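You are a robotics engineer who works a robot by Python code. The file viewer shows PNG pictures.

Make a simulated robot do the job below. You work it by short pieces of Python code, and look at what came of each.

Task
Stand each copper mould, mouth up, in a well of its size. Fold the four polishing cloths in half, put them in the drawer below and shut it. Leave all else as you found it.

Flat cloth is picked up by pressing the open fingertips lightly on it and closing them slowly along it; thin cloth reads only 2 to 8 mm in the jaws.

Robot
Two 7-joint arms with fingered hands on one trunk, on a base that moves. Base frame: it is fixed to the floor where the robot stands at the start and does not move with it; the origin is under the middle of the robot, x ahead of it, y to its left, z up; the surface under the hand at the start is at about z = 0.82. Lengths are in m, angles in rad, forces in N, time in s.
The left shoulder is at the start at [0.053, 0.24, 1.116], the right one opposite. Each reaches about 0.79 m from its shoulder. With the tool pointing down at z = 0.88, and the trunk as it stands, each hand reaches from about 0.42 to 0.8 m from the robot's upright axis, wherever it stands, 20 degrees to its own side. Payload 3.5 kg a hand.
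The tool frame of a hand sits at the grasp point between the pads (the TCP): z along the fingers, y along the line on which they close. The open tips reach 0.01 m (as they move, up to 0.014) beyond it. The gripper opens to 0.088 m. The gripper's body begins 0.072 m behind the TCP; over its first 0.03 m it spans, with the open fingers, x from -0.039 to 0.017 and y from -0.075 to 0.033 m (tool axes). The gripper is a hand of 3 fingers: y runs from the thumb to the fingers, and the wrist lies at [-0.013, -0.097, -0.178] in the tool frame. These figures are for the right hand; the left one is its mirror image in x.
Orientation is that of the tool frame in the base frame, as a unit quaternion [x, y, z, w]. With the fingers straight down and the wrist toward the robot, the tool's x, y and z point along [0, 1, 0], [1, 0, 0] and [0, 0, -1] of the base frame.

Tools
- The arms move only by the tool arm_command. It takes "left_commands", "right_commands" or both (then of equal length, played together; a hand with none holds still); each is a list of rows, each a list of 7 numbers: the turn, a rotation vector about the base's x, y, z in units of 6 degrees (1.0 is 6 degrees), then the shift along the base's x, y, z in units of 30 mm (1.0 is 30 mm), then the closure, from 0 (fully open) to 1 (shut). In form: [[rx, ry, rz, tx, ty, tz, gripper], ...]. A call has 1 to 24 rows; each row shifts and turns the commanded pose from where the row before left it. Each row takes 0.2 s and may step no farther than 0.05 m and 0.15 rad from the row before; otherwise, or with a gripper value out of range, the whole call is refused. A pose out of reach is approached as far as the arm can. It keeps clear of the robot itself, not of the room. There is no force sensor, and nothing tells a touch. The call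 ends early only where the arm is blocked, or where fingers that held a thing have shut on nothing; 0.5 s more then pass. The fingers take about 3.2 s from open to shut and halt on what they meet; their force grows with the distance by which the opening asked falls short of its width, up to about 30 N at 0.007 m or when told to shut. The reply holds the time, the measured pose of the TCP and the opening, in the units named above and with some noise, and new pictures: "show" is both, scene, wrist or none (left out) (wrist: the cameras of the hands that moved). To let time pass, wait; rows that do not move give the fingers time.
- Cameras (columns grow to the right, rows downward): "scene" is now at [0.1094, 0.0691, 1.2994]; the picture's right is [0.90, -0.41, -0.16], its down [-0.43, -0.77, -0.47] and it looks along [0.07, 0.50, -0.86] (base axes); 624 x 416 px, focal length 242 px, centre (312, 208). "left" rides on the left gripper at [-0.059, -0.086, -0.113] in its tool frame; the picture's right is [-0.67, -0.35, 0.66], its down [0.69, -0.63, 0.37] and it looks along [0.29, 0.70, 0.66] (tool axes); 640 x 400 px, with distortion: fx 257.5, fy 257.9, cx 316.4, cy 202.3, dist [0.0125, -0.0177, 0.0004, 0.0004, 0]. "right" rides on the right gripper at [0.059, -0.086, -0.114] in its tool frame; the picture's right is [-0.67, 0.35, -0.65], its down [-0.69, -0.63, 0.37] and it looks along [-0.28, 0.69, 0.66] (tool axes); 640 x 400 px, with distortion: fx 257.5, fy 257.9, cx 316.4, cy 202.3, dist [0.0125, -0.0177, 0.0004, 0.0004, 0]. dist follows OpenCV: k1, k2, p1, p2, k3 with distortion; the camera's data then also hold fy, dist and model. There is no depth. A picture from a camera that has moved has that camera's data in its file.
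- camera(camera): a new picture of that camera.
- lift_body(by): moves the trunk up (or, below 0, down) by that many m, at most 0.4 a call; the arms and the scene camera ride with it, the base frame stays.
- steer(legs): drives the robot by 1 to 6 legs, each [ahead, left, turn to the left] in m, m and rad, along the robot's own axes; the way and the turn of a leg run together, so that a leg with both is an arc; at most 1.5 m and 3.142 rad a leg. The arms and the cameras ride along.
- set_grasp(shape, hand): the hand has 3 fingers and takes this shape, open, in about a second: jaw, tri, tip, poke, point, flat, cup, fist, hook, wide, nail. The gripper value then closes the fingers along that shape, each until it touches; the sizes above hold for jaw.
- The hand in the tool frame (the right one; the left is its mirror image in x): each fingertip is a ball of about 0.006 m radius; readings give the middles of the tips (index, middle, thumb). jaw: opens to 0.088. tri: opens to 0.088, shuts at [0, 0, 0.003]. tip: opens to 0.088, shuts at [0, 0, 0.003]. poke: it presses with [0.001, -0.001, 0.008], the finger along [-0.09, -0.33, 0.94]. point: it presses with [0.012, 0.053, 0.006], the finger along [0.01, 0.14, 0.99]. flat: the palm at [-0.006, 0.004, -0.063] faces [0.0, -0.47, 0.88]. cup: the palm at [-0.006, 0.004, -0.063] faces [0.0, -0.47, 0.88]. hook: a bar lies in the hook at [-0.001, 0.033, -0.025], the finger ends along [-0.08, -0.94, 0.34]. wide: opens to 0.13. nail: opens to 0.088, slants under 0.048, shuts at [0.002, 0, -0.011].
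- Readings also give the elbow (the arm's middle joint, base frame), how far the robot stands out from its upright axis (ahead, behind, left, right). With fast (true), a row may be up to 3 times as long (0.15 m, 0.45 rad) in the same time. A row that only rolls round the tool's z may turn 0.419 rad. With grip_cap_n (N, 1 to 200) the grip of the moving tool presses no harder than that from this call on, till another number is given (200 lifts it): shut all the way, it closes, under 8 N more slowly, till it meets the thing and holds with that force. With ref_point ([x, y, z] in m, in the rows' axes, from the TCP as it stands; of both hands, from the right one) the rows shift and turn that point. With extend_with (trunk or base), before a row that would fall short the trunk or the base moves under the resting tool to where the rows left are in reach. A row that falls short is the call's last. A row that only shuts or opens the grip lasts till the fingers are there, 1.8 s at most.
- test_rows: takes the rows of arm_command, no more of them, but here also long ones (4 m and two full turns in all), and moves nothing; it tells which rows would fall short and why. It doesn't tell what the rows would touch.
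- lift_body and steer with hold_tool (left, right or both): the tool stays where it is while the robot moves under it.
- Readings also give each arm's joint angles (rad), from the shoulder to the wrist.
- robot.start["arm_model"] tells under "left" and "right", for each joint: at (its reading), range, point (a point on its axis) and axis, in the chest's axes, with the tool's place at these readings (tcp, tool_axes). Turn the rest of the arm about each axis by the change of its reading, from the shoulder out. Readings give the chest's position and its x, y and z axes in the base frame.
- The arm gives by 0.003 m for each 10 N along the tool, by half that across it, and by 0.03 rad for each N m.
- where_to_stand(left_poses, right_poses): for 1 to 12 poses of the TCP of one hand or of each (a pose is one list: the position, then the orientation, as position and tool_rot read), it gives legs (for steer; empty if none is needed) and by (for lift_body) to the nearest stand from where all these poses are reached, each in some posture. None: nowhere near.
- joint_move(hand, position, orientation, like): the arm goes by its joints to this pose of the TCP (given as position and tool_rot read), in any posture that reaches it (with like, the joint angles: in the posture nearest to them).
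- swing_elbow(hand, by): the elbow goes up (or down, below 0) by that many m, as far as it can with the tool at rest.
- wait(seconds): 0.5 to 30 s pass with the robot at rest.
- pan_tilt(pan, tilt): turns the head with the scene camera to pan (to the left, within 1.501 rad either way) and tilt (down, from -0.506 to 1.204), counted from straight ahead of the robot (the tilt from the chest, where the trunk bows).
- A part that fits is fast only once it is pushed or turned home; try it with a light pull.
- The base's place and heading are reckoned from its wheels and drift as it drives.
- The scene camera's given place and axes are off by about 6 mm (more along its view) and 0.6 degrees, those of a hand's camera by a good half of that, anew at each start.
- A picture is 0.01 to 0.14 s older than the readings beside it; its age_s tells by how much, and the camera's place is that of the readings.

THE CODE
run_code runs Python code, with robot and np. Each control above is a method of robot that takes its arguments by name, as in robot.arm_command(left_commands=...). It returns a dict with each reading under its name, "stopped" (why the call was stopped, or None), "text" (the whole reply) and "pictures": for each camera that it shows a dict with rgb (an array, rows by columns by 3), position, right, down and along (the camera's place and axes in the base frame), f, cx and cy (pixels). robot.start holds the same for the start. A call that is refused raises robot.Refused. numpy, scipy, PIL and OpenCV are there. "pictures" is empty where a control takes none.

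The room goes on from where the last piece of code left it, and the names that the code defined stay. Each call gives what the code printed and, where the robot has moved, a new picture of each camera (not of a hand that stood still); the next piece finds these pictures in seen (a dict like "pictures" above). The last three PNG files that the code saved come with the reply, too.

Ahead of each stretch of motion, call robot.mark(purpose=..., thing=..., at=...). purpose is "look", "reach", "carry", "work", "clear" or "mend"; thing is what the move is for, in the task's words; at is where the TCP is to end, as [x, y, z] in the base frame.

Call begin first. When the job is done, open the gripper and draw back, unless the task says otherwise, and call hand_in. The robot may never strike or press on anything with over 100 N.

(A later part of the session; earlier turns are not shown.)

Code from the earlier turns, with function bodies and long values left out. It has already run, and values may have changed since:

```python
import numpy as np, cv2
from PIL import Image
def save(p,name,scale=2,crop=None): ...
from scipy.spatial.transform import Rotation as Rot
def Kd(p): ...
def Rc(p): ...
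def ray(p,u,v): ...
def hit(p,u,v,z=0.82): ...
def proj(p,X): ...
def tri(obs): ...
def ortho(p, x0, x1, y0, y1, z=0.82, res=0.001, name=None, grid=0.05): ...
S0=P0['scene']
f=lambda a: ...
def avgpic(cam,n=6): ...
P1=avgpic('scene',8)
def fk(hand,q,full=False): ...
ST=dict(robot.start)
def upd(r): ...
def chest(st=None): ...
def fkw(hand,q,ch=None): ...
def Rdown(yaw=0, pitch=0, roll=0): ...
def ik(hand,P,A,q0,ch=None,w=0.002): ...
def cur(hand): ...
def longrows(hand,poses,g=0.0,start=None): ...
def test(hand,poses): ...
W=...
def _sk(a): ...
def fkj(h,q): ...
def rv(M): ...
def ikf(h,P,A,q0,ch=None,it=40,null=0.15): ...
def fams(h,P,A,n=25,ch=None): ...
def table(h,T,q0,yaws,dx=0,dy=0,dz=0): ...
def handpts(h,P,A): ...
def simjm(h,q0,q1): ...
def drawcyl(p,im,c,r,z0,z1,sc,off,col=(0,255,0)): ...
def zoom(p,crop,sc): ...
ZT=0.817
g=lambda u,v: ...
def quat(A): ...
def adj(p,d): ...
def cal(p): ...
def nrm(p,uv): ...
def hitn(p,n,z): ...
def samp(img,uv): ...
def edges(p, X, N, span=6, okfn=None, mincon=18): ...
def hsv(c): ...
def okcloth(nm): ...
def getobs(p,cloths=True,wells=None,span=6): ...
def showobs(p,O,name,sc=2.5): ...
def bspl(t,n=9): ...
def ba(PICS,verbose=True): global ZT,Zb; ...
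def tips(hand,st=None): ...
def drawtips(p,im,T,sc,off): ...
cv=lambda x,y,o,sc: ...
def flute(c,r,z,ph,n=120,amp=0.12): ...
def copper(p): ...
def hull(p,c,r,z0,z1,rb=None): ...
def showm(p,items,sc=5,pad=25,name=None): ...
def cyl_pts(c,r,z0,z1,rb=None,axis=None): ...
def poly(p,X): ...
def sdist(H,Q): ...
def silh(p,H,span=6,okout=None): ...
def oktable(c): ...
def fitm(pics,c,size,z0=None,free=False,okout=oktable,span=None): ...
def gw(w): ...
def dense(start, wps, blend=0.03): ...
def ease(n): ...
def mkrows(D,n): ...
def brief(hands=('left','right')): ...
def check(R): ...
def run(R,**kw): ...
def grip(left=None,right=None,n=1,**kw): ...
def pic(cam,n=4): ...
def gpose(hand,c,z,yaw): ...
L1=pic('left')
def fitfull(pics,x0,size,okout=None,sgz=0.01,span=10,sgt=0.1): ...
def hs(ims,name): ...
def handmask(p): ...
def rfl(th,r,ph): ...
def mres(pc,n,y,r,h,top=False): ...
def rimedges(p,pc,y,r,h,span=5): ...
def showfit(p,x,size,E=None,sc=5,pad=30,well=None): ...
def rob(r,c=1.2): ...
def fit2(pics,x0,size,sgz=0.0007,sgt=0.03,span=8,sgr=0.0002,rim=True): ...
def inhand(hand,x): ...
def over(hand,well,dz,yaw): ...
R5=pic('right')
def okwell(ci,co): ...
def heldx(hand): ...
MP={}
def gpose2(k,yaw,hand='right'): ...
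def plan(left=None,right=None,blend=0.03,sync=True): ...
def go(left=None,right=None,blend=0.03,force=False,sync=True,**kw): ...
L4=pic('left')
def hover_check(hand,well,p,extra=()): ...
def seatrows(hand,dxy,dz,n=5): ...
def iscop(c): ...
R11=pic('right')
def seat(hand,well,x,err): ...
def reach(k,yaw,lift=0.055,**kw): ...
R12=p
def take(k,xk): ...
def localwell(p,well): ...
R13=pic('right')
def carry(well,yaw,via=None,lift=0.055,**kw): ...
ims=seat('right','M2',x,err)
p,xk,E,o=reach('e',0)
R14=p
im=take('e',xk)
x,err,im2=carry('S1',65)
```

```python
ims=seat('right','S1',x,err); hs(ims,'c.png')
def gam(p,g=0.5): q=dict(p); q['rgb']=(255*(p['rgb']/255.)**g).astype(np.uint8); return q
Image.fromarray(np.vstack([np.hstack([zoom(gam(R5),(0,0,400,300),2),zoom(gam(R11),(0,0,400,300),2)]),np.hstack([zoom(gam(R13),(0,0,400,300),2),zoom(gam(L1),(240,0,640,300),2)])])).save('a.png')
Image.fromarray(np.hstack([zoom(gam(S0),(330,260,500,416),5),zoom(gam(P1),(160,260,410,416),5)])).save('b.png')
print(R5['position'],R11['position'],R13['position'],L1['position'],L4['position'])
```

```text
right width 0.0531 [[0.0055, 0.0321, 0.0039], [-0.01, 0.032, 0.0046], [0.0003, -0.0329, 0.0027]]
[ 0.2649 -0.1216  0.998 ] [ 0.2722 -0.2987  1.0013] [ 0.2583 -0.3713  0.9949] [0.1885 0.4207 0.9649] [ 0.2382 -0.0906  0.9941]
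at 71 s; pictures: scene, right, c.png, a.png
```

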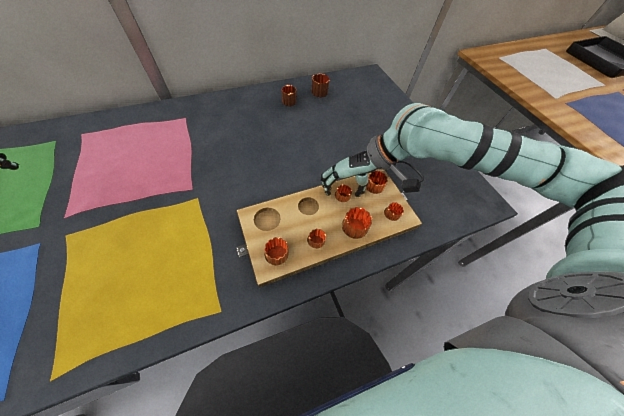

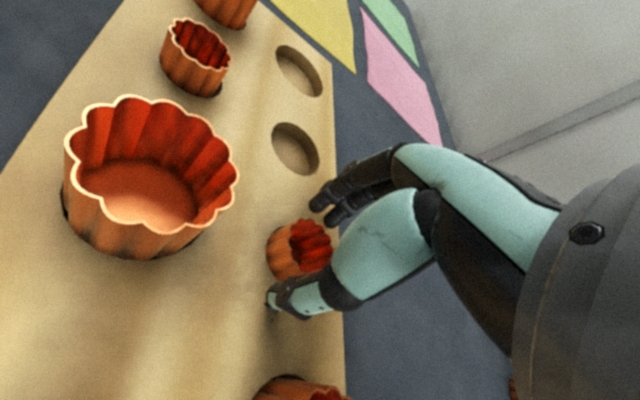

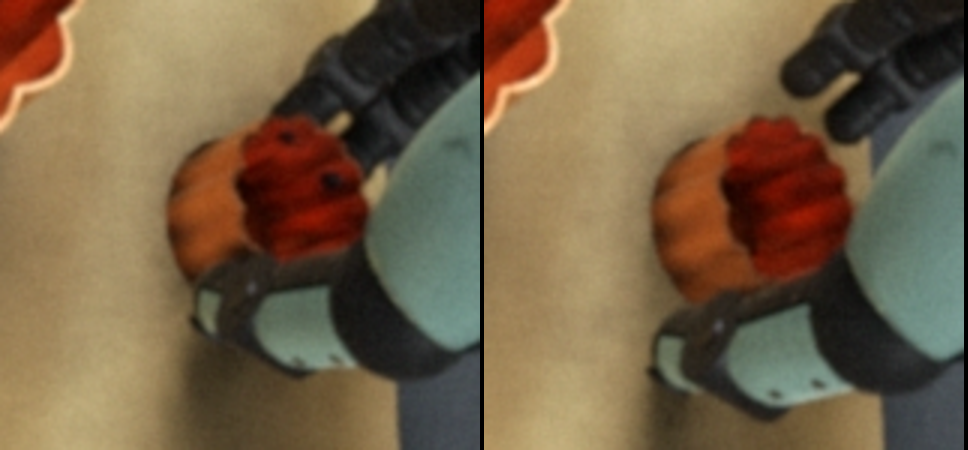

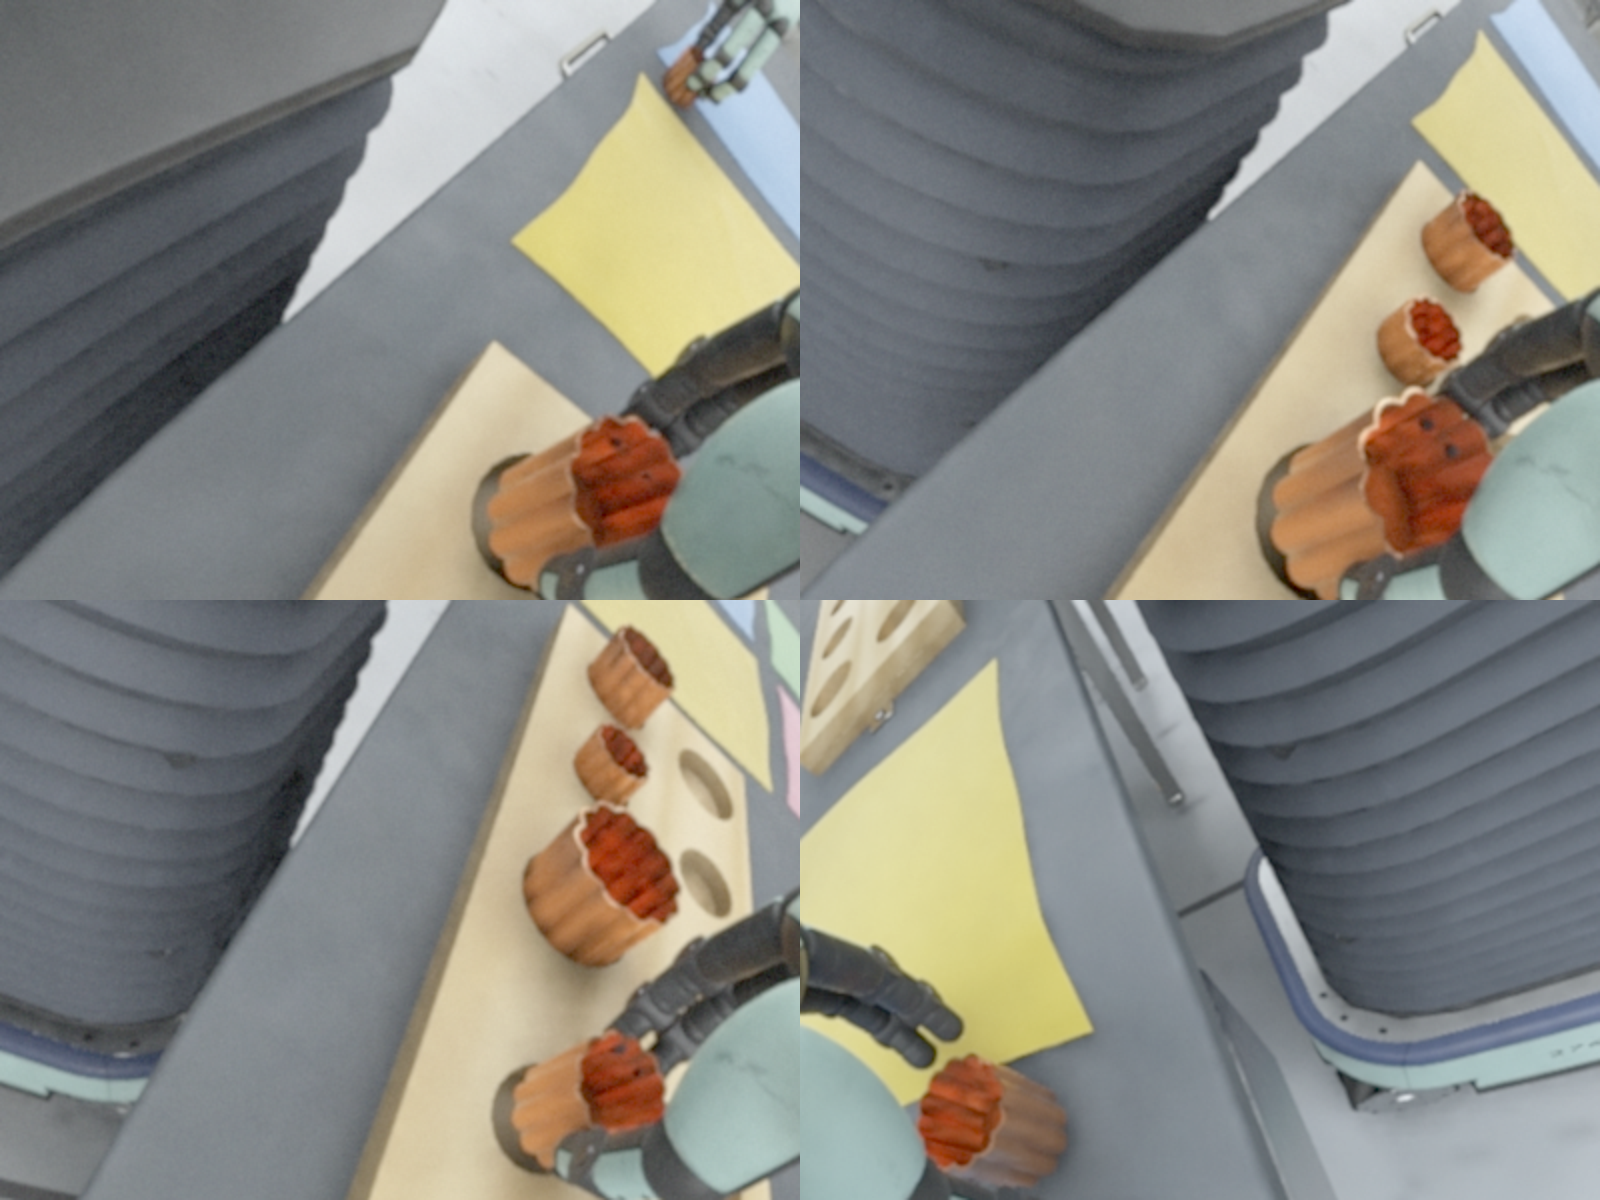

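View /workdir/runs/start0/b.png

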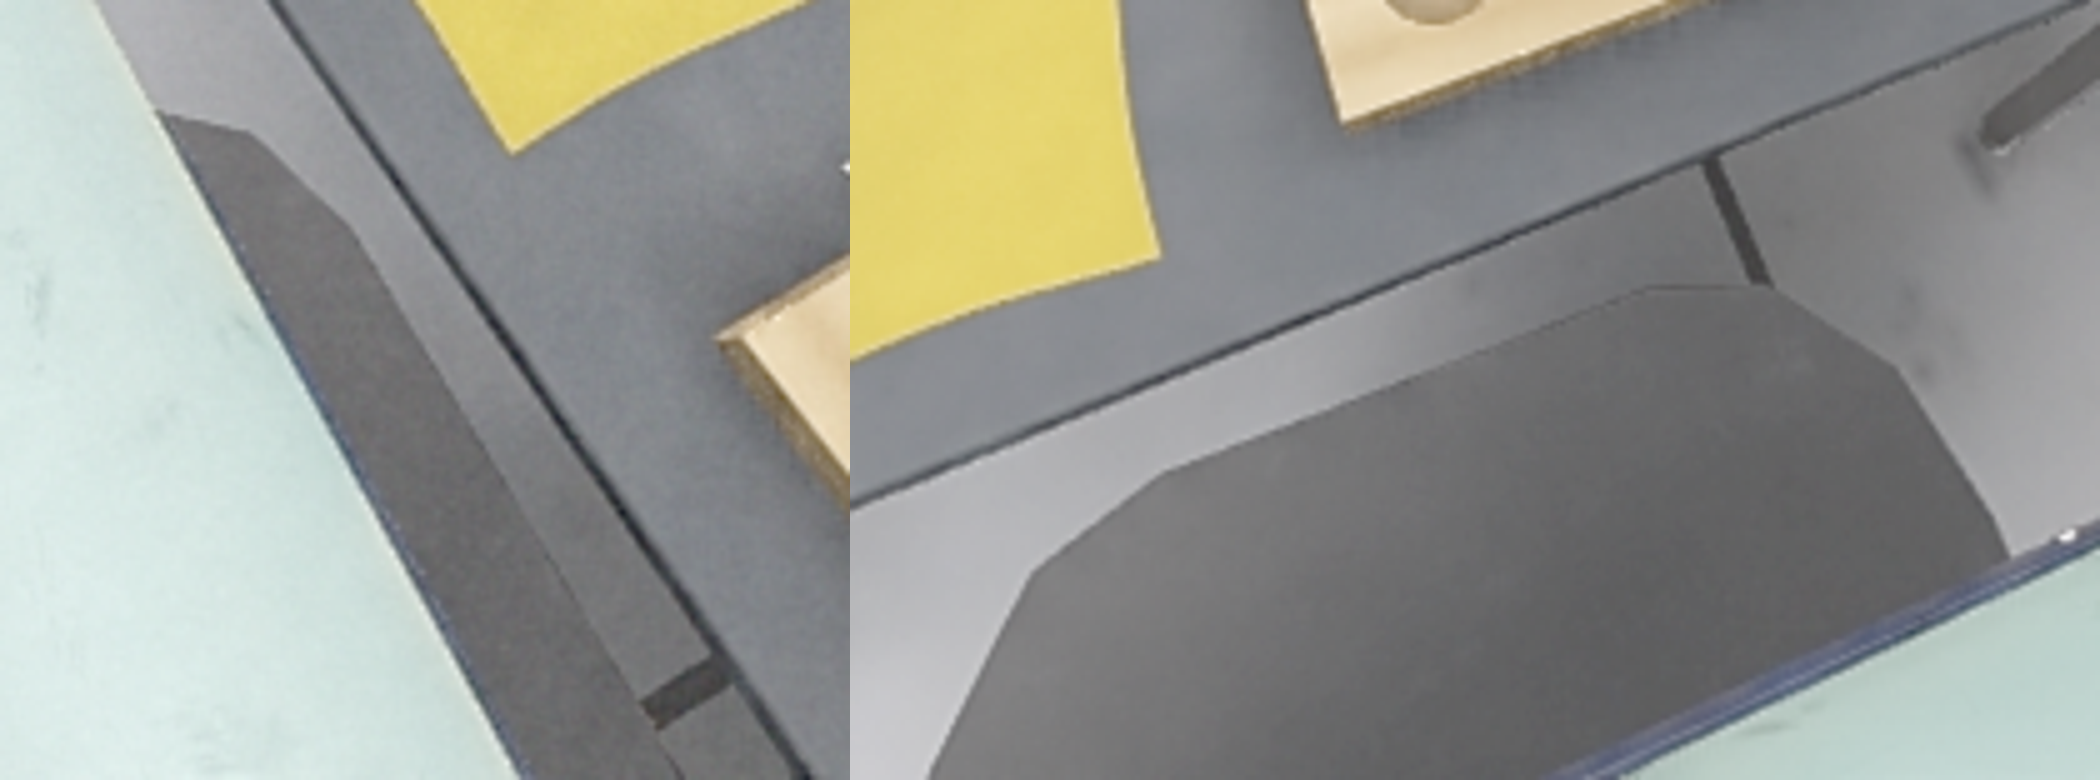

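```python
cS0,cP1,cR5,cR11,cR13,cL1=[cal(p) for p in (S0,P1,R5,R11,R13,L1)]
for z in (0.7,0.75,0.8,0.85,0.9):
    print(z,'P1',[hit(cP1,*f(a),z)[:2].round(3).tolist() for a in [(440,1040),(490,935),(555,885),(800,793),(860,795),(925,835),(975,925)]])
    print('   S0',[hit(cS0,*f(a),z)[:2].round(3).tolist() for a in [(905,705),(955,715),(1005,765),(1170,1030)]])
    print('   R5',[hit(cR5,u/2,v/2,z)[:2].round(3).tolist() for u,v in [(0,235),(200,135),(415,52),(445,0)]],'R11',[hit(cR11,u/2,v/2,z)[:2].round(3).tolist() for u,v in [(270,0),(330,32),(420,40),(545,0)]])
print('bellows front',[hit(cL1,240+u/2,v/2,z).round(3).tolist() for (u,v,z) in [(350,20,0.8),(350,20,0.7),(455,250,0.5),(455,250,0.3),(540,410,0.25)]])
print('table edge',[hit(cP1,*f(a),ZT)[:2].round(3).tolist() for a in [(100,1010),(400,905),(830,727),(1240,560)]],[hit(cR5,u/2,v/2,ZT)[:2].round(3).tolist() for u,v in [(0,585),(285,325),(650,5)]],[hit(cL1,240+u/2,v/2,ZT)[:2].round(3).tolist() for u,v in [(255,10),(385,320),(480,590)]])
```

```text
0.7 P1 [[0.138, 0.213], [0.192, 0.172], [0.209, 0.118], [0.208, -0.101], [0.188, -0.153], [0.139, -0.195], [0.064, -0.205]]
   S0 [[0.175, 0.168], [0.211, 0.14], [0.227, 0.084], [0.23, -0.115]]
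   R5 [[0.108, -0.008], [0.105, 0.103], [0.108, 0.311], [0.078, 0.405]] R11 [[0.043, 0.063], [0.075, 0.084], [0.102, 0.165], [0.11, 0.423]]
0.75 P1 [[0.139, 0.194], [0.189, 0.156], [0.205, 0.107], [0.204, -0.095], [0.186, -0.142], [0.14, -0.181], [0.071, -0.19]]
   S0 [[0.169, 0.159], [0.203, 0.134], [0.217, 0.083], [0.22, -0.1]]
   R5 [[0.135, -0.028], [0.132, 0.065], [0.135, 0.238], [0.11, 0.316]] R11 [[0.082, 0.003], [0.108, 0.02], [0.131, 0.087], [0.137, 0.302]]
0.8 P1 [[0.14, 0.174], [0.186, 0.14], [0.2, 0.095], [0.199, -0.088], [0.183, -0.131], [0.141, -0.167], [0.079, -0.175]]
   S0 [[0.164, 0.151], [0.194, 0.128], [0.207, 0.081], [0.21, -0.085]]
   R5 [[0.162, -0.047], [0.16, 0.027], [0.162, 0.165], [0.142, 0.227]] R11 [[0.12, -0.058], [0.142, -0.044], [0.16, 0.01], [0.165, 0.182]]
0.85 P1 [[0.142, 0.154], [0.183, 0.123], [0.196, 0.083], [0.195, -0.082], [0.18, -0.121], [0.143, -0.153], [0.086, -0.16]]
   S0 [[0.158, 0.142], [0.185, 0.121], [0.197, 0.08], [0.199, -0.07]]
   R5 [[0.189, -0.066], [0.187, -0.011], [0.189, 0.092], [0.174, 0.138]] R11 [[0.159, -0.118], [0.175, -0.107], [0.189, -0.067], [0.193, 0.062]]
0.9 P1 [[0.143, 0.135], [0.179, 0.107], [0.191, 0.071], [0.19, -0.075], [0.177, -0.11], [0.144, -0.139], [0.094, -0.145]]
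   S0 [[0.152, 0.134], [0.177, 0.115], [0.187, 0.078], [0.189, -0.055]]
   R5 [[0.216, -0.085], [0.215, -0.049], [0.216, 0.019], [0.206, 0.05]] R11 [[0.198, -0.179], [0.209, -0.171], [0.218, -0.145], [0.22, -0.058]]
bellows front [[0.186, 0.119, 0.8], [0.186, -0.061, 0.7], [0.189, 0.042, 0.5], [0.19, -0.119, 0.3], [0.181, 0.12, 0.25]]
table edge [[0.223, 0.349], [0.22, 0.185], [0.234, -0.124], [0.251, -0.551]] [[0.236, -0.118], [0.233, -0.026], [0.212, 0.466]] [[0.224, 0.085], [0.212, 0.314], [0.211, 0.395]]
at 71 s; pictures: none, as the robot has not moved
```

```python
import re
def short(t):
    t=t.split('\n')[0]; return re.sub(r'with extend_with.*','',t)[-170:]
for k in 'fg':
  for yaw,roll in [(0,0),(-10,0),(-20,0),(10,0),(25,15),(35,25),(45,30)]:
    A=Rot.from_euler('z',yaw,degrees=True).as_matrix()@Rot.from_euler('x',-roll,degrees=True).as_matrix()@Rdown(0)
    P=gpose2(k,0)[0]
    print(k,yaw,roll,(P+A@[-0.013,-0.097,-0.178]).round(3),short(test('right',[((0.6,-0.2,0.92),Rdown(0)),(P,A)])))
for xx in(0.78,0.79,0.80,0.81,0.82,0.83,0.84):
    print(xx,short(test('right',[((0.6,-0.2,0.92),Rdown(0)),((xx,-0.323,0.86),Rdown(-10))])))
```

```text
f 0 0 [ 0.719 -0.224  1.033] right hand would fall short: row 2 (row 2: the arm is stretched; short by 0.05 m and 0.0 rad; the last pose is in reach with the trunk moved by -0.1 m; 
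f -10 0 [ 0.718 -0.207  1.033] right hand would fall short: row 2 (row 2: the arm is stretched; short by 0.05 m and 0.035 rad; the last pose is in reach with the trunk moved by -0.1 m; 
f -20 0 [ 0.72  -0.19   1.033] right hand would fall short: row 2 (row 2: the arm is stretched; short by 0.051 m and 0.07 rad; the last pose is in reach with the trunk moved by -0.1 m; 
f 10 0 [ 0.722 -0.24   1.033] right hand would fall short: row 2 (row 2: the arm is stretched; short by 0.052 m and 0.035 rad; the last pose is in reach with the trunk moved by -0.1 m; 
f 25 15 [ 0.714 -0.221  1.031] right hand would fall short: row 2 (row 2: the arm is stretched; short by 0.046 m and 0.105 rad; the last pose is in reach with the trunk moved by -0.1 m; 
f 35 25 [ 0.7   -0.214  1.022] right hand would fall short: row 2 (row 2: the arm is stretched; short by 0.035 m and 0.105 rad; the last pose is in reach with the trunk moved by -0.15 m; 
f 45 30 [ 0.692 -0.224  1.016] right hand would fall short: row 2 (row 2: the arm is stretched; short by 0.028 m and 0.122 rad; the last pose is in reach with the trunk moved by -0.15 m; 
g 0 0 [ 0.74  -0.335  1.037] ched; short by 0.083 m and 0.0 rad; no clear posture reaches the last pose from here; it does with the base 0.1 m ahead and 0.0 to the left and the trunk moved by -0.15; 
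g -10 0 [ 0.739 -0.318  1.037] right hand would fall short: row 2 (row 2: the arm is stretched; short by 0.08 m and 0.052 rad; the last pose is in reach with the trunk moved by -0.15 m; 
g -20 0 [ 0.741 -0.301  1.037] right hand would fall short: row 2 (row 2: the arm is stretched; short by 0.08 m and 0.087 rad; the last pose is in reach with the trunk moved by -0.15 m; 
g 10 0 [ 0.744 -0.352  1.037] ed; short by 0.086 m and 0.052 rad; no clear posture reaches the last pose from here; it does with the base 0.1 m ahead and 0.0 to the left and the trunk moved by -0.15; 
g 25 15 [ 0.735 -0.333  1.035] right hand would fall short: row 2 (row 2: the arm is stretched; short by 0.079 m and 0.14 rad; the last pose is in reach with the trunk moved by -0.15 m; 
g 35 25 [ 0.721 -0.326  1.026] right hand would fall short: row 2 (row 2: the arm is stretched; short by 0.068 m and 0.175 rad; the last pose is in reach with the trunk moved by -0.15 m; 
g 45 30 [ 0.714 -0.336  1.02 ] right hand would fall short: row 2 (row 2: the arm is stretched; short by 0.062 m and 0.209 rad; the last pose is in reach with the trunk moved by -0.1 m; 
0.78 right hand would fall short: row 2 (row 2: the arm is stretched; short by 0.021 m and 0.017 rad; the last pose is in reach with the trunk moved by -0.15 m; 
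0.79 right hand would fall short: row 2 (row 2: the arm is stretched; short by 0.032 m and 0.017 rad; the last pose is in reach with the trunk moved by -0.15 m; 
0.8 right hand would fall short: row 2 (row 2: the arm is stretched; short by 0.043 m and 0.035 rad; the last pose is in reach with the trunk moved by -0.1 m; 
0.81 right hand would fall short: row 2 (row 2: the arm is stretched; short by 0.053 m and 0.035 rad; the last pose is in reach with the trunk moved by -0.1 m; 
0.82 right hand would fall short: row 2 (row 2: the arm is stretched; short by 0.063 m and 0.052 rad; the last pose is in reach with the trunk moved by -0.15 m; 
0.83 right hand would fall short: row 2 (row 2: the arm is stretched; short by 0.073 m and 0.052 rad; the last pose is in reach with the trunk moved by -0.15 m; 
0.84 ed; short by 0.084 m and 0.052 rad; no clear posture reaches the last pose from here; it does with the base 0.1 m ahead and 0.0 to the left and the trunk moved by -0.15;
at 71 s; pictures: scene
```

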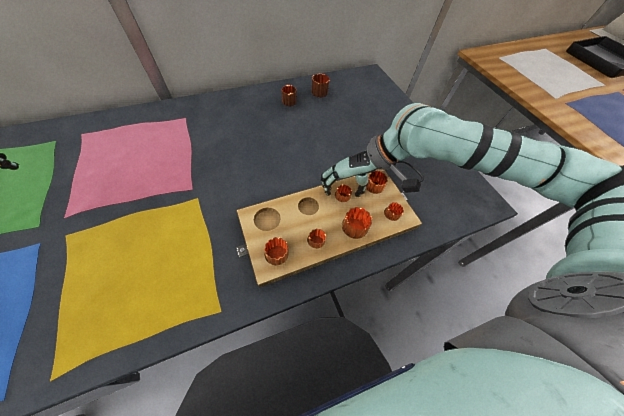

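```python
pr=cur('right')[0]
robot.mark(purpose="reach",thing="copper mould",at=gpose2('f',0)[0].tolist())
go(right=[(pr+[0,0,0.055],None,None,0.03),((0.70,-0.213,0.925),Rdown(5),gw(0.076))])
r=upd(robot.lift_body(by=-0.04,hold_tool='both')); print(r['stopped']); brief(); print(ST['trunk travel left (down, up)'],ST['chest axes'])
P8=pic('scene',4); save(gam(P8,0.6),'a.png',2); print(P8['position'])
```

```text
12 rows
right [0.7, -0.2125, 0.9251] yaw 5.4 z [ 0.    -0.003 -1.   ] w 0.0777 q [ 1.33  0.79 -0.83  1.2   1.34 -1.38  0.92]
t 73.9 chest [0.0269, 0.0009, 1.1185] [0.178 0.001 0.984] base [0.0004, -0.0017, 0.001]
None
left [0.4896, 0.3301, 1.0002] yaw -24.7 z [ 0.001  0.003 -1.   ] w 0.0876 q [ 0.82  1.78 -0.32  2.04  2.07 -1.23  0.57]
right [0.7007, -0.2128, 0.9267] yaw 5.4 z [ 0.004 -0.004 -1.   ] w 0.0777 q [ 1.42  0.88 -0.79  1.32  1.43 -1.52  1.01]
t 75.2 chest [0.0443, 0.0007, 1.0741] [0.236 0.001 0.972] base [0.0004, -0.0017, 0.001]
[-0.156, 0.298] [[0.9718, -0.0002, -0.2359], [0.0, 1.0, -0.0006], [0.2359, 0.0006, 0.9718]]
[ 0.1869 -0.0275  1.2503]
at 75 s; pictures: scene, right, a.png
```

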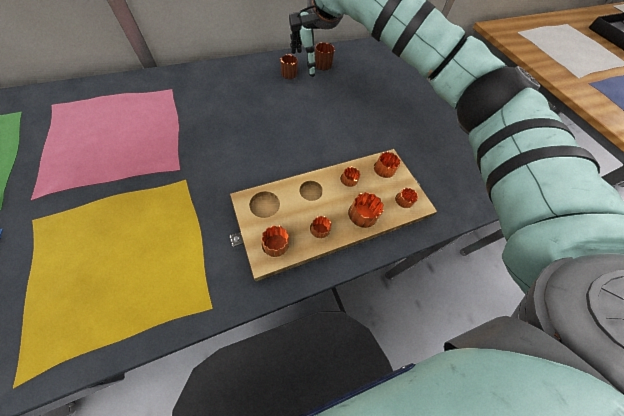

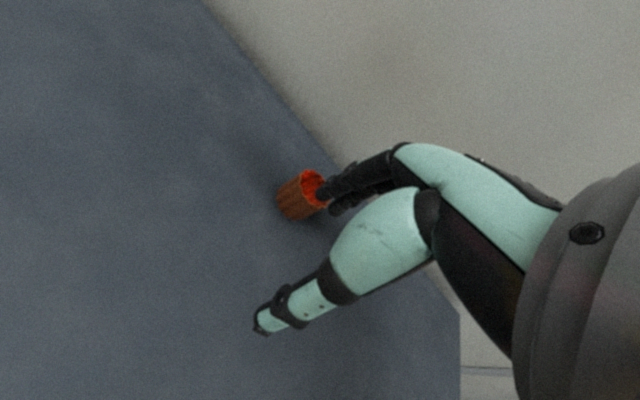

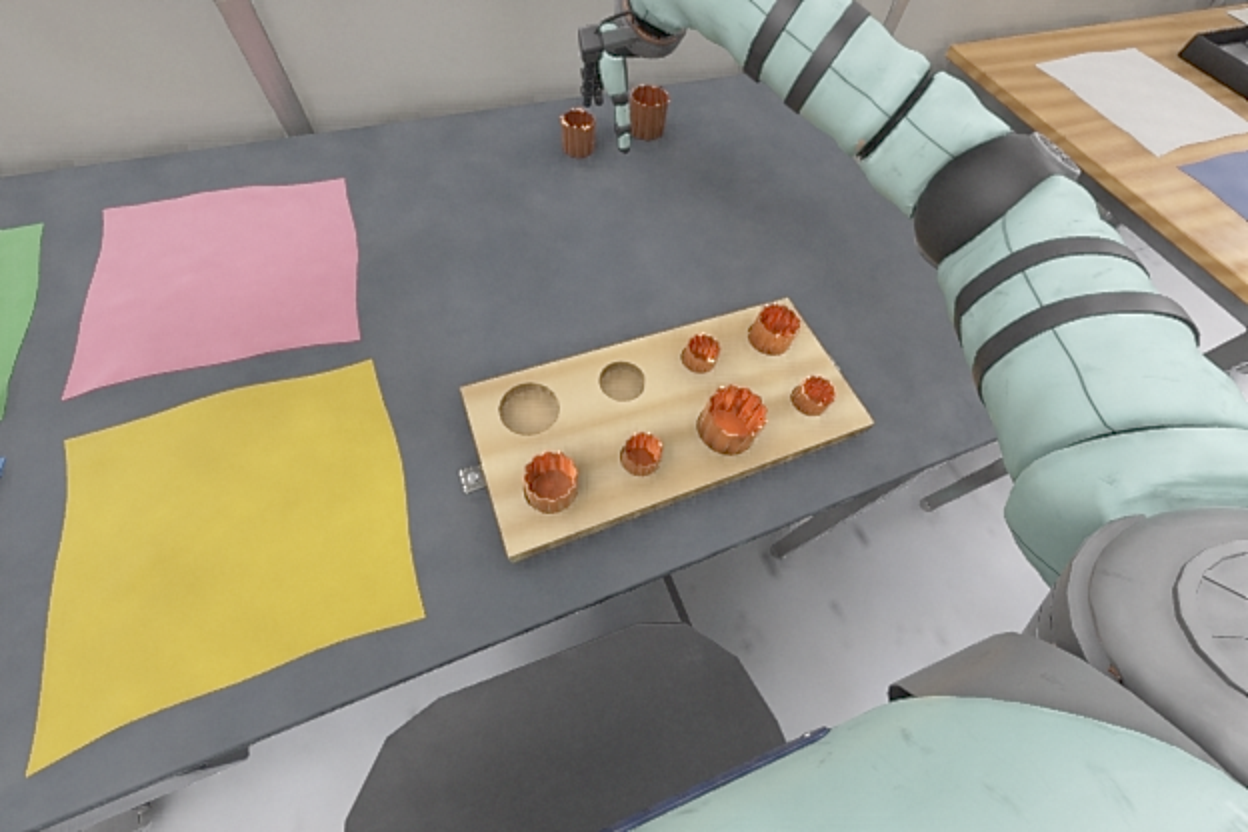

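```python
c8=cal(P8)
for z in (0.76,0.78,0.80,0.82,0.84,0.86):
    a=np.array([hit(c8,u/2-.25,v/2-.25,z)[:2] for u,v in [(345,828),(385,738),(440,697),(637,624),(688,624),(738,656)]])
    print(z,a.round(3).tolist(),round(np.linalg.norm(a[1]-a[4]),3))
print([hit(c8,u/2-.25,v/2-.25,ZT)[:2].round(3).tolist() for u,v in [(400,685),(665,574)]])
a=np.array([hit(cP1,*f(q),0.86)[:2] for q in [(490,935),(860,795)]]); print(np.linalg.norm(a[0]-a[1]),a)
```

```text
0.76 [[0.145, 0.174], [0.194, 0.139], [0.208, 0.092], [0.207, -0.088], [0.192, -0.134], [0.151, -0.168]] 0.273
0.78 [[0.147, 0.166], [0.193, 0.132], [0.207, 0.088], [0.207, -0.085], [0.191, -0.129], [0.153, -0.162]] 0.262
0.8 [[0.148, 0.157], [0.193, 0.126], [0.206, 0.083], [0.206, -0.083], [0.191, -0.125], [0.154, -0.156]] 0.251
0.82 [[0.15, 0.149], [0.193, 0.119], [0.205, 0.078], [0.205, -0.08], [0.191, -0.121], [0.155, -0.15]] 0.24
0.84 [[0.151, 0.141], [0.192, 0.112], [0.204, 0.073], [0.204, -0.078], [0.19, -0.116], [0.157, -0.144]] 0.228
0.86 [[0.153, 0.133], [0.192, 0.105], [0.203, 0.068], [0.203, -0.075], [0.19, -0.112], [0.158, -0.139]] 0.217
[[0.223, 0.104], [0.234, -0.117]]
0.23880654830226686 [[ 0.1819  0.1201]
 [ 0.1795 -0.1187]]
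at 75 s; pictures: none, as the robot has not moved
```

```python
r=upd(robot.lift_body(by=-0.05,hold_tool='both')); print(r['stopped']); brief(); print(ST['trunk travel left (down, up)'])
P9=pic('scene',4); save(gam(P9,0.6),'a.png',2); print(P9['position'])
```

```text
None
left [0.4902, 0.3298, 1.0003] yaw -24.7 z [ 0.003  0.002 -1.   ] w 0.0876 q [ 0.96  2.   -0.29  2.03  2.31 -1.24  0.51]
right [0.6999, -0.2132, 0.9266] yaw 5.4 z [ 0.004 -0.004 -1.   ] w 0.0777 q [ 1.56  0.98 -0.74  1.43  1.57 -1.7   1.12]
t 76.7 chest [0.0683, 0.0007, 1.0169] [0.316 0.001 0.949] base [0.0004, -0.0017, 0.001]
[-0.106, 0.348]
[ 0.2251 -0.0274  1.1806]
at 77 s; pictures: scene, a.png
```

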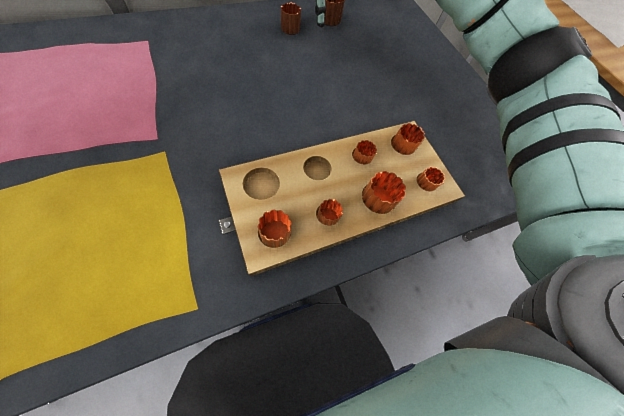

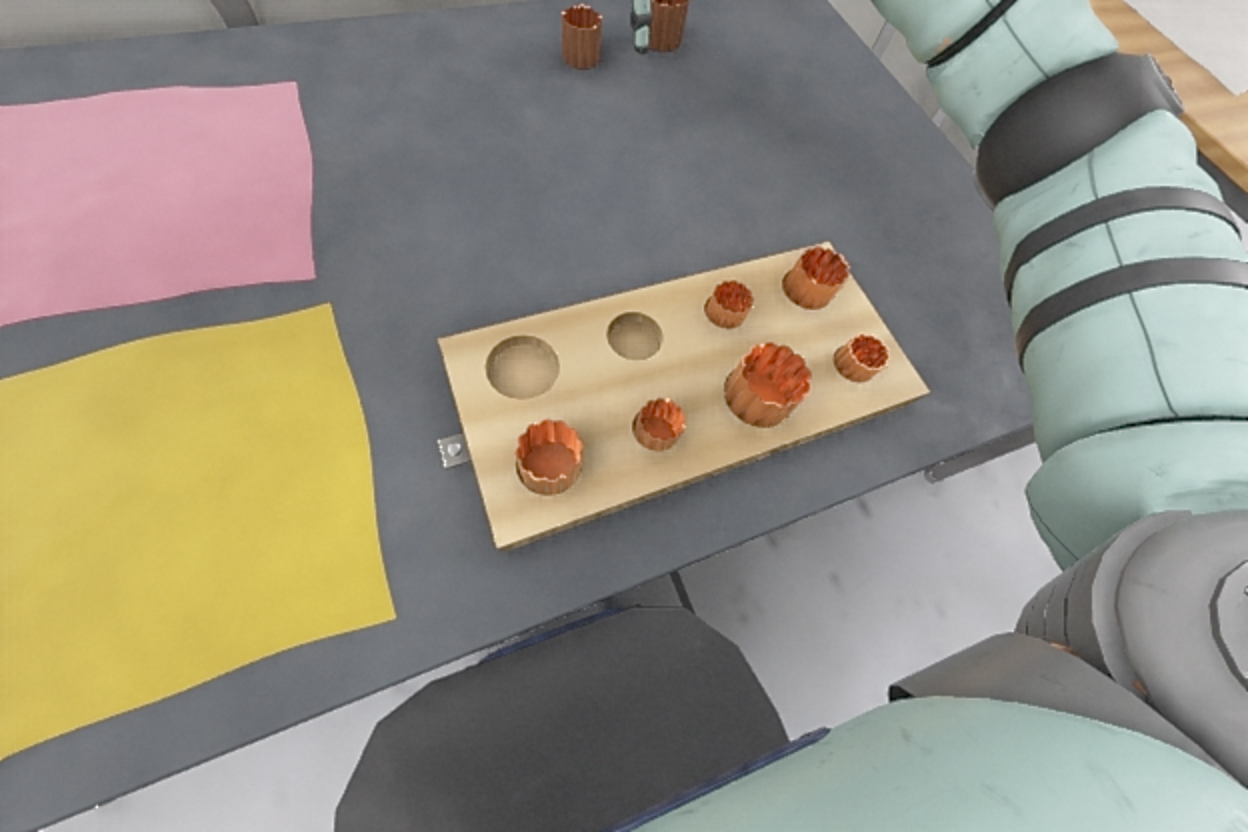

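```python
r=upd(robot.lift_body(by=-0.075,hold_tool='both')); print(r['stopped']); brief(); print(ST['trunk travel left (down, up)'])
P10=pic('scene',4); save(gam(P10,0.6),'b.png',2); print(P10['position'])
R15=pic('right')
x_,E_,rms=fit2([R15],[*MP['f'][0],ZT,0,0],'M',sgz=0.0002,sgt=0.003); print(x_,rms)
for k,yaw in(('f',0),('g',-10),('g',0)):
    P=gpose2(k,yaw)[0]; print(k,short(test('right',[(P+[-0.01,0,0.05],Rdown(yaw)),(P,Rdown(yaw))])))
for w in('M1','L1'):
  for yaw in(45,60,75,90):
    print(w,yaw,short(test('right',[((0.6,-0.2,0.92),Rdown(30)),((*W[w],0.915),Rdown(yaw)),((*W[w],0.865),Rdown(yaw))])))
```

```text
None
left [0.4893, 0.33, 1.0004] yaw -24.7 z [ 0.003  0.002 -1.   ] w 0.0876 q [ 1.16  2.25 -0.2   1.9   2.69 -1.42  0.45]
right [0.6996, -0.2132, 0.9265] yaw 5.4 z [ 0.004 -0.004 -1.   ] w 0.0777 q [ 1.87  1.1  -0.7   1.51  1.82 -1.98  1.28]
t 78.6 chest [0.1098, 0.0005, 0.9247] [0.453 0.    0.892] base [0.0003, -0.0017, 0.001]
[-0.031, 0.423]
[ 0.2891 -0.0277  1.0634]
[ 0.8139 -0.2133  0.8214  0.002   0.0022  0.1709  0.0222  0.0421] 0.53
f every row is in reach
g every row is in reach
g every row is in reach
M1 45 right hand would fall short: row 3 (row 3: joint 4 at its end (1 is at the shoulder); short by 0.01 m and 0.0 rad; another posture of the arm reaches the last pose; 
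M1 60 every row is in reach
M1 75 every row is in reach
M1 90 every row is in reach
L1 45 every row is in reach
L1 60 every row is in reach
L1 75 every row is in reach
L1 90 every row is in reach
at 79 s; pictures: scene, b.png
```

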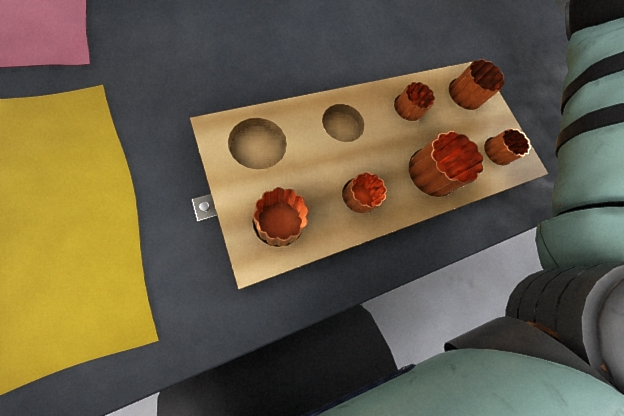

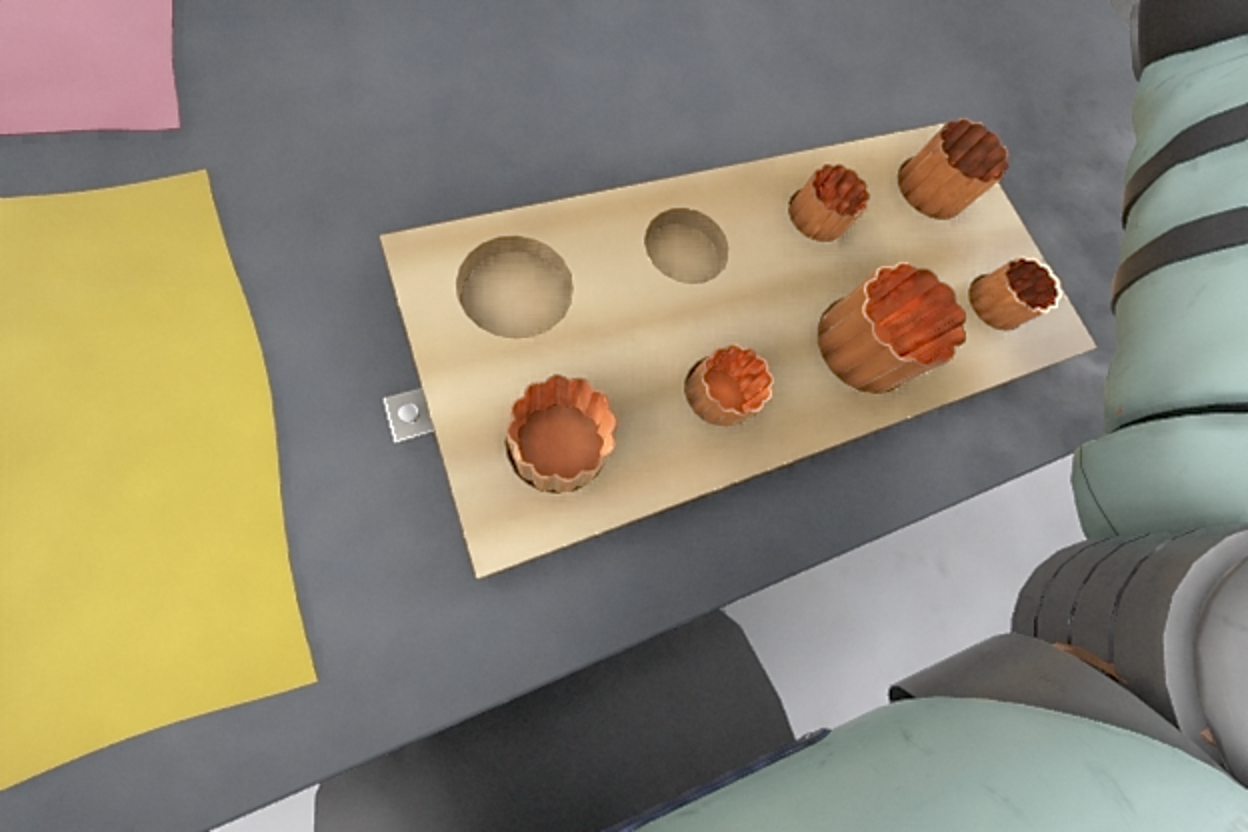

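```python
print(ST['right_elbow'],ST['left_elbow'])
def simrows(hand,rows,null=0.0,show=3):
    P,A=cur(hand); q=np.array(ST[hand+'_joint angles']); out=[]
    for i,r in enumerate(rows):
        P=P+np.array(r[3:6])*0.03; A=Rot.from_rotvec(np.radians(np.array(r[:3])*6)).as_matrix()@A
        q,e,m,pts=ikf(hand,P,A,q,it=10,null=null); out.append((P,q,e,m,pts))
        if show and (i%show==show-1 or i==len(rows)-1): print(i,P.round(3),'q',q.round(2),'m',round(m,2),'e',round(e,3),'sh',pts[1].round(3),'elb',pts[3].round(3))
    return out
pf,Af=gpose2('f',0); pg_,Ag_=gpose2('g',-10)
R=plan(right=[(pf+[0,0,0.05],Af),(pf,),(pf+[0,0,0.05],),((*W['M1'],0.91),Rdown(75)),((*W['M1'],0.865),),((*W['M1'],0.92),),(pg_+[0,0,0.05],Ag_),(pg_,),(pg_+[0,0,0.05],),((*W['L1'],0.915),Rdown(70)),((*W['L1'],0.87),)])
_=simrows('right',R['right'],null=0.05)
```

```text
[0.419, -0.4, 0.957] [0.152, 0.485, 1.082]
2 [ 0.801 -0.211  0.907] q [ 1.99  0.79 -0.73  0.87  1.51 -1.76  0.94] m 0.84 e 0.0 sh [ 0.171 -0.234  0.924] elb [ 0.461 -0.314  0.961]
5 [ 0.776 -0.204  0.906] q [ 1.92  0.86 -0.68  1.06  1.6  -1.81  0.94] m 1.03 e 0.0 sh [ 0.171 -0.234  0.923] elb [ 0.454 -0.339  0.947]
8 [ 0.663 -0.183  0.907] q [ 1.73  1.09 -0.57  1.63  1.93 -1.89  0.95] m 0.89 e 0.0 sh [ 0.171 -0.235  0.919] elb [ 0.416 -0.412  0.926]
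11 [ 0.55  -0.163  0.908] q [ 1.61  1.25 -0.44  1.99  2.22 -1.84  0.84] m 0.53 e 0.0 sh [ 0.17  -0.236  0.917] elb [ 0.381 -0.452  0.925]
14 [ 0.437 -0.142  0.91 ] q [ 1.55  1.32 -0.3   2.26  2.5  -1.77  0.71] m 0.25 e 0.0 sh [ 0.169 -0.236  0.916] elb [ 0.36  -0.471  0.929]
17 [ 0.445 -0.151  0.919] q [ 1.57  1.36 -0.31  2.23  2.51 -1.78  0.7 ] m 0.29 e 0.0 sh [ 0.169 -0.236  0.916] elb [ 0.354 -0.475  0.938]
20 [ 0.551 -0.197  0.917] q [ 1.58  1.36 -0.41  1.97  2.28 -1.81  0.76] m 0.55 e 0.0 sh [ 0.169 -0.236  0.917] elb [ 0.356 -0.473  0.936]
23 [ 0.656 -0.243  0.914] q [ 1.68  1.25 -0.54  1.63  2.01 -1.84  0.85] m 0.85 e 0.0 sh [ 0.17  -0.235  0.918] elb [ 0.385 -0.447  0.936]
26 [ 0.761 -0.289  0.911] q [ 1.85  1.04 -0.65  1.12  1.69 -1.81  0.86] m 1.05 e 0.0 sh [ 0.171 -0.234  0.922] elb [ 0.429 -0.391  0.948]
29 [ 0.837 -0.322  0.872] q [ 2.06  0.75 -0.75  0.36  1.36 -1.48  0.62] m 0.32 e 0.0 sh [ 0.171 -0.233  0.925] elb [ 0.463 -0.297  0.977]
32 [ 0.763 -0.274  0.91 ] q [ 1.85  1.   -0.62  1.13  1.64 -1.85  0.92] m 1.02 e 0.0 sh [ 0.171 -0.234  0.921] elb [ 0.435 -0.381  0.943]
35 [ 0.664 -0.208  0.912] q [ 1.72  1.14 -0.56  1.64  1.93 -1.91  1.02] m 0.88 e 0.0 sh [ 0.171 -0.235  0.919] elb [ 0.407 -0.424  0.931]
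38 [ 0.564 -0.143  0.913] q [ 1.71  1.19 -0.53  1.97  2.13 -1.88  1.04] m 0.54 e 0.0 sh [ 0.17  -0.235  0.919] elb [ 0.398 -0.434  0.934]
41 [ 0.464 -0.077  0.914] q [ 1.79  1.12 -0.54  2.21  2.26 -1.83  1.07] m 0.31 e 0.0 sh [ 0.171 -0.235  0.92 ] elb [ 0.414 -0.414  0.944]
44 [ 0.414 -0.044  0.87 ] q [ 1.74  1.01 -0.58  2.37  2.16 -1.75  1.08] m 0.14 e 0.0 sh [ 0.171 -0.235  0.919] elb [ 0.429 -0.393  0.917]
at 79 s; pictures: none, as the robot has not moved
```

```python
ch0=(np.array([0.026,0.0005,1.1185]),np.array([[0.984,0,-0.178],[0,1,0],[0.178,0,0.984]]).T)
def simseg(h,q,a,b,null,ch):
    q=np.array(q,float)
    for s_ in np.linspace(0,1,13)[1:]:
        q,e,m,pts=ikf(h,np.array(a[0])*(1-s_)+np.array(b[0])*s_,Rdown(a[1]*(1-s_)+b[1]*s_),q,ch,it=9,null=null)
    return q,pts[3]
for q0,a,b,qa in [([0.63,1.35,-0.52,2.17,1.87,-1.14,0.],((0.4194,-0.2222,0.8815),65),((0.7,-0.2125,0.925),5),[1.33,0.79,-0.83,1.2,1.34,-1.38,0.92]),
                  ([1.23,0.79,-0.76,0.8,1.35,-1.09,0.49],((0.725,-0.3425,0.85),0),((0.4194,-0.2222,0.8815),65),[0.63,1.35,-0.52,2.17,1.87,-1.14,0.]),
                  ([1.2,0.62,-0.88,1.42,1.21,-1.31,0.89],((0.63,-0.072,0.854),25),((0.332,-0.042,0.885),85),[0.99,0.89,-0.88,2.37,1.62,-1.4,0.44])]:
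    print('actual',qa,fkw('right',np.array(qa),ch0)[2][3].round(3))
    for null in(0,0.05): q,el=simseg('right',q0,a,b,null,ch0); print('   ',null,q.round(2),el.round(3))
# higher elbow at the present pose
P,A=cur('right'); q=np.array(ST['right_joint angles'])
for d in(-0.3,-0.6,-0.9):
    q1,e,m,pts=ikf('right',P,A,q+np.array([0,0,d*2,0,0,0,0]),it=20,null=0); print(q1.round(2),m,pts[3].round(3))
```

```text
actual [1.33, 0.79, -0.83, 1.2, 1.34, -1.38, 0.92] [ 0.351 -0.369  1.067]
    0 [ 1.32  0.77 -0.8   1.17  1.32 -1.39  0.92] [ 0.352 -0.364  1.062]
    0.05 [ 1.32  0.77 -0.81  1.17  1.32 -1.39  0.92] [ 0.352 -0.364  1.062]
actual [0.63, 1.35, -0.52, 2.17, 1.87, -1.14, 0.0] [ 0.182 -0.518  1.057]
    0 [ 0.67  1.37 -0.58  2.16  1.87 -1.11 -0.01] [ 0.186 -0.518  1.065]
    0.05 [ 0.67  1.37 -0.57  2.16  1.87 -1.11 -0.01] [ 0.186 -0.518  1.065]
actual [0.99, 0.89, -0.88, 2.37, 1.62, -1.4, 0.44] [ 0.293 -0.419  0.999]
    0 [ 1.03  0.9  -0.93  2.35  1.62 -1.36  0.44] [ 0.298 -0.419  1.008]
    0.05 [ 1.03  0.9  -0.92  2.35  1.62 -1.36  0.44] [ 0.298 -0.419  1.008]
[ 2.04  1.19 -1.02  1.51  1.87 -1.75  1.22] 0.9269444583459774 [ 0.406 -0.411  0.994]
[ 2.28  1.26 -1.4   1.51  1.93 -1.52  1.16] 0.688952173198325 [ 0.389 -0.413  1.036]
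[ 2.55  1.25 -1.82  1.51  2.02 -1.29  1.07] 0.41272961003370545 [ 0.372 -0.402  1.08 ]
at 79 s; pictures: none, as the robot has not moved
```

```python
r=upd(robot.swing_elbow(hand='right',by=0.07)); print(r['stopped'],ST['right_elbow']); brief(('right',))
R=plan(right=[(pf+[0,0,0.05],Af),(pf,),(pf+[0,0,0.05],),((*W['M1'],0.91),Rdown(75)),((*W['M1'],0.865),),((*W['M1'],0.92),),(pg_+[0,0,0.05],Ag_),(pg_,),(pg_+[0,0,0.05],),((*W['L1'],0.915),Rdown(70)),((*W['L1'],0.87),)])
o_=simrows('right',R['right'],null=0.0,show=4); print(min(a[4][3][2] for a in o_))
MP['f']=(np.array([0.8141,-0.2128]),'M'); pf,Af=gpose2('f',0)
go(right=[(pf+[0,0,0.055],Af),(pf,None,None,0.025)]); print(ST['right_elbow'])
p=pic('right'); xk,E,rms=fit2([p],[*MP['f'][0],ZT,0,0],'M',sgz=0.0003,sgt=0.01); P,A=cur('right'); print(xk,rms,A.T@(xk[:3]-P))
hs([showfit(p,xk,'M',E[0],4,25)],'a.png')
```

```text
None [0.391, -0.414, 1.0231]
right [0.7, -0.213, 0.9258] yaw 5.4 z [ 0.002 -0.007 -1.   ] w 0.0777 q [ 2.19  1.25 -1.26  1.52  1.92 -1.6   1.18]
t 79.7 chest [0.1099, 0.0005, 0.9246] [0.453 0.    0.892] base [0.0004, -0.0017, 0.001]
3 [ 0.816 -0.211  0.872] q [ 2.12  0.86 -1.27  0.82  1.76 -1.42  0.88] m 0.79 e 0.0 sh [ 0.171 -0.233  0.927] elb [ 0.455 -0.319  0.988]
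7 [ 0.7   -0.19   0.907] q [ 2.08  1.21 -1.16  1.49  1.96 -1.49  0.85] m 0.88 e 0.0 sh [ 0.171 -0.233  0.926] elb [ 0.403 -0.413  1.001]
11 [ 0.549 -0.162  0.908] q [ 2.    1.49 -1.01  2.01  2.24 -1.41  0.6 ] m 0.5 e 0.0 sh [ 0.171 -0.234  0.924] elb [ 0.341 -0.471  1.003]
15 [ 0.418 -0.139  0.886] q [ 1.92  1.65 -0.88  2.38  2.47 -1.28  0.32] m 0.14 e 0.0 sh [ 0.171 -0.234  0.923] elb [ 0.299 -0.496  1.004]
19 [ 0.516 -0.182  0.918] q [ 1.97  1.61 -0.95  2.08  2.38 -1.42  0.49] m 0.43 e 0.0 sh [ 0.171 -0.234  0.924] elb [ 0.31  -0.489  1.006]
23 [ 0.656 -0.243  0.914] q [ 2.01  1.43 -1.08  1.65  2.08 -1.49  0.71] m 0.78 e 0.0 sh [ 0.171 -0.234  0.924] elb [ 0.357 -0.46   0.999]
27 [ 0.796 -0.305  0.91 ] q [ 2.12  1.04 -1.19  0.86  1.83 -1.51  0.78] m 0.82 e 0.0 sh [ 0.171 -0.233  0.926] elb [ 0.432 -0.369  0.999]
31 [ 0.796 -0.295  0.91 ] q [ 2.12  1.03 -1.18  0.88  1.81 -1.52  0.82] m 0.84 e 0.0 sh [ 0.171 -0.233  0.926] elb [ 0.433 -0.367  0.999]
35 [ 0.663 -0.208  0.912] q [ 2.04  1.34 -1.1   1.65  2.   -1.52  0.89] m 0.86 e 0.0 sh [ 0.171 -0.233  0.925] elb [ 0.378 -0.442  0.999]
39 [ 0.531 -0.121  0.913] q [ 2.06  1.39 -1.    2.08  2.17 -1.46  0.84] m 0.43 e 0.0 sh [ 0.171 -0.233  0.925] elb [ 0.363 -0.452  1.008]
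43 [ 0.414 -0.044  0.89 ] q [ 2.09  1.24 -0.95  2.35  2.18 -1.36  0.87] m 0.16 e 0.0 sh [ 0.171 -0.233  0.926] elb [ 0.394 -0.42   1.008]
44 [ 0.414 -0.044  0.87 ] q [ 2.04  1.24 -0.97  2.39  2.1  -1.33  0.88] m 0.12 e 0.0 sh [ 0.171 -0.233  0.925] elb [ 0.396 -0.422  0.998]
0.9868798065244063
6 rows
right [0.8154, -0.2122, 0.855] yaw -0.1 z [ 0.004  0.001 -1.   ] w 0.0777 q [ 2.1   0.9  -1.29  0.9   1.75 -1.38  0.91]
t 82.0 chest [0.1108, 0.0006, 0.9243] [0.454 0.001 0.891] base [0.0004, -0.0017, 0.001]
[0.45, -0.33, 0.984]
[ 0.8136 -0.2135  0.8214  0.0118 -0.0004  0.2241  0.0224  0.0419] 0.3 [-0.0013 -0.002   0.0336]
at 82 s; pictures: scene, right, a.png
```

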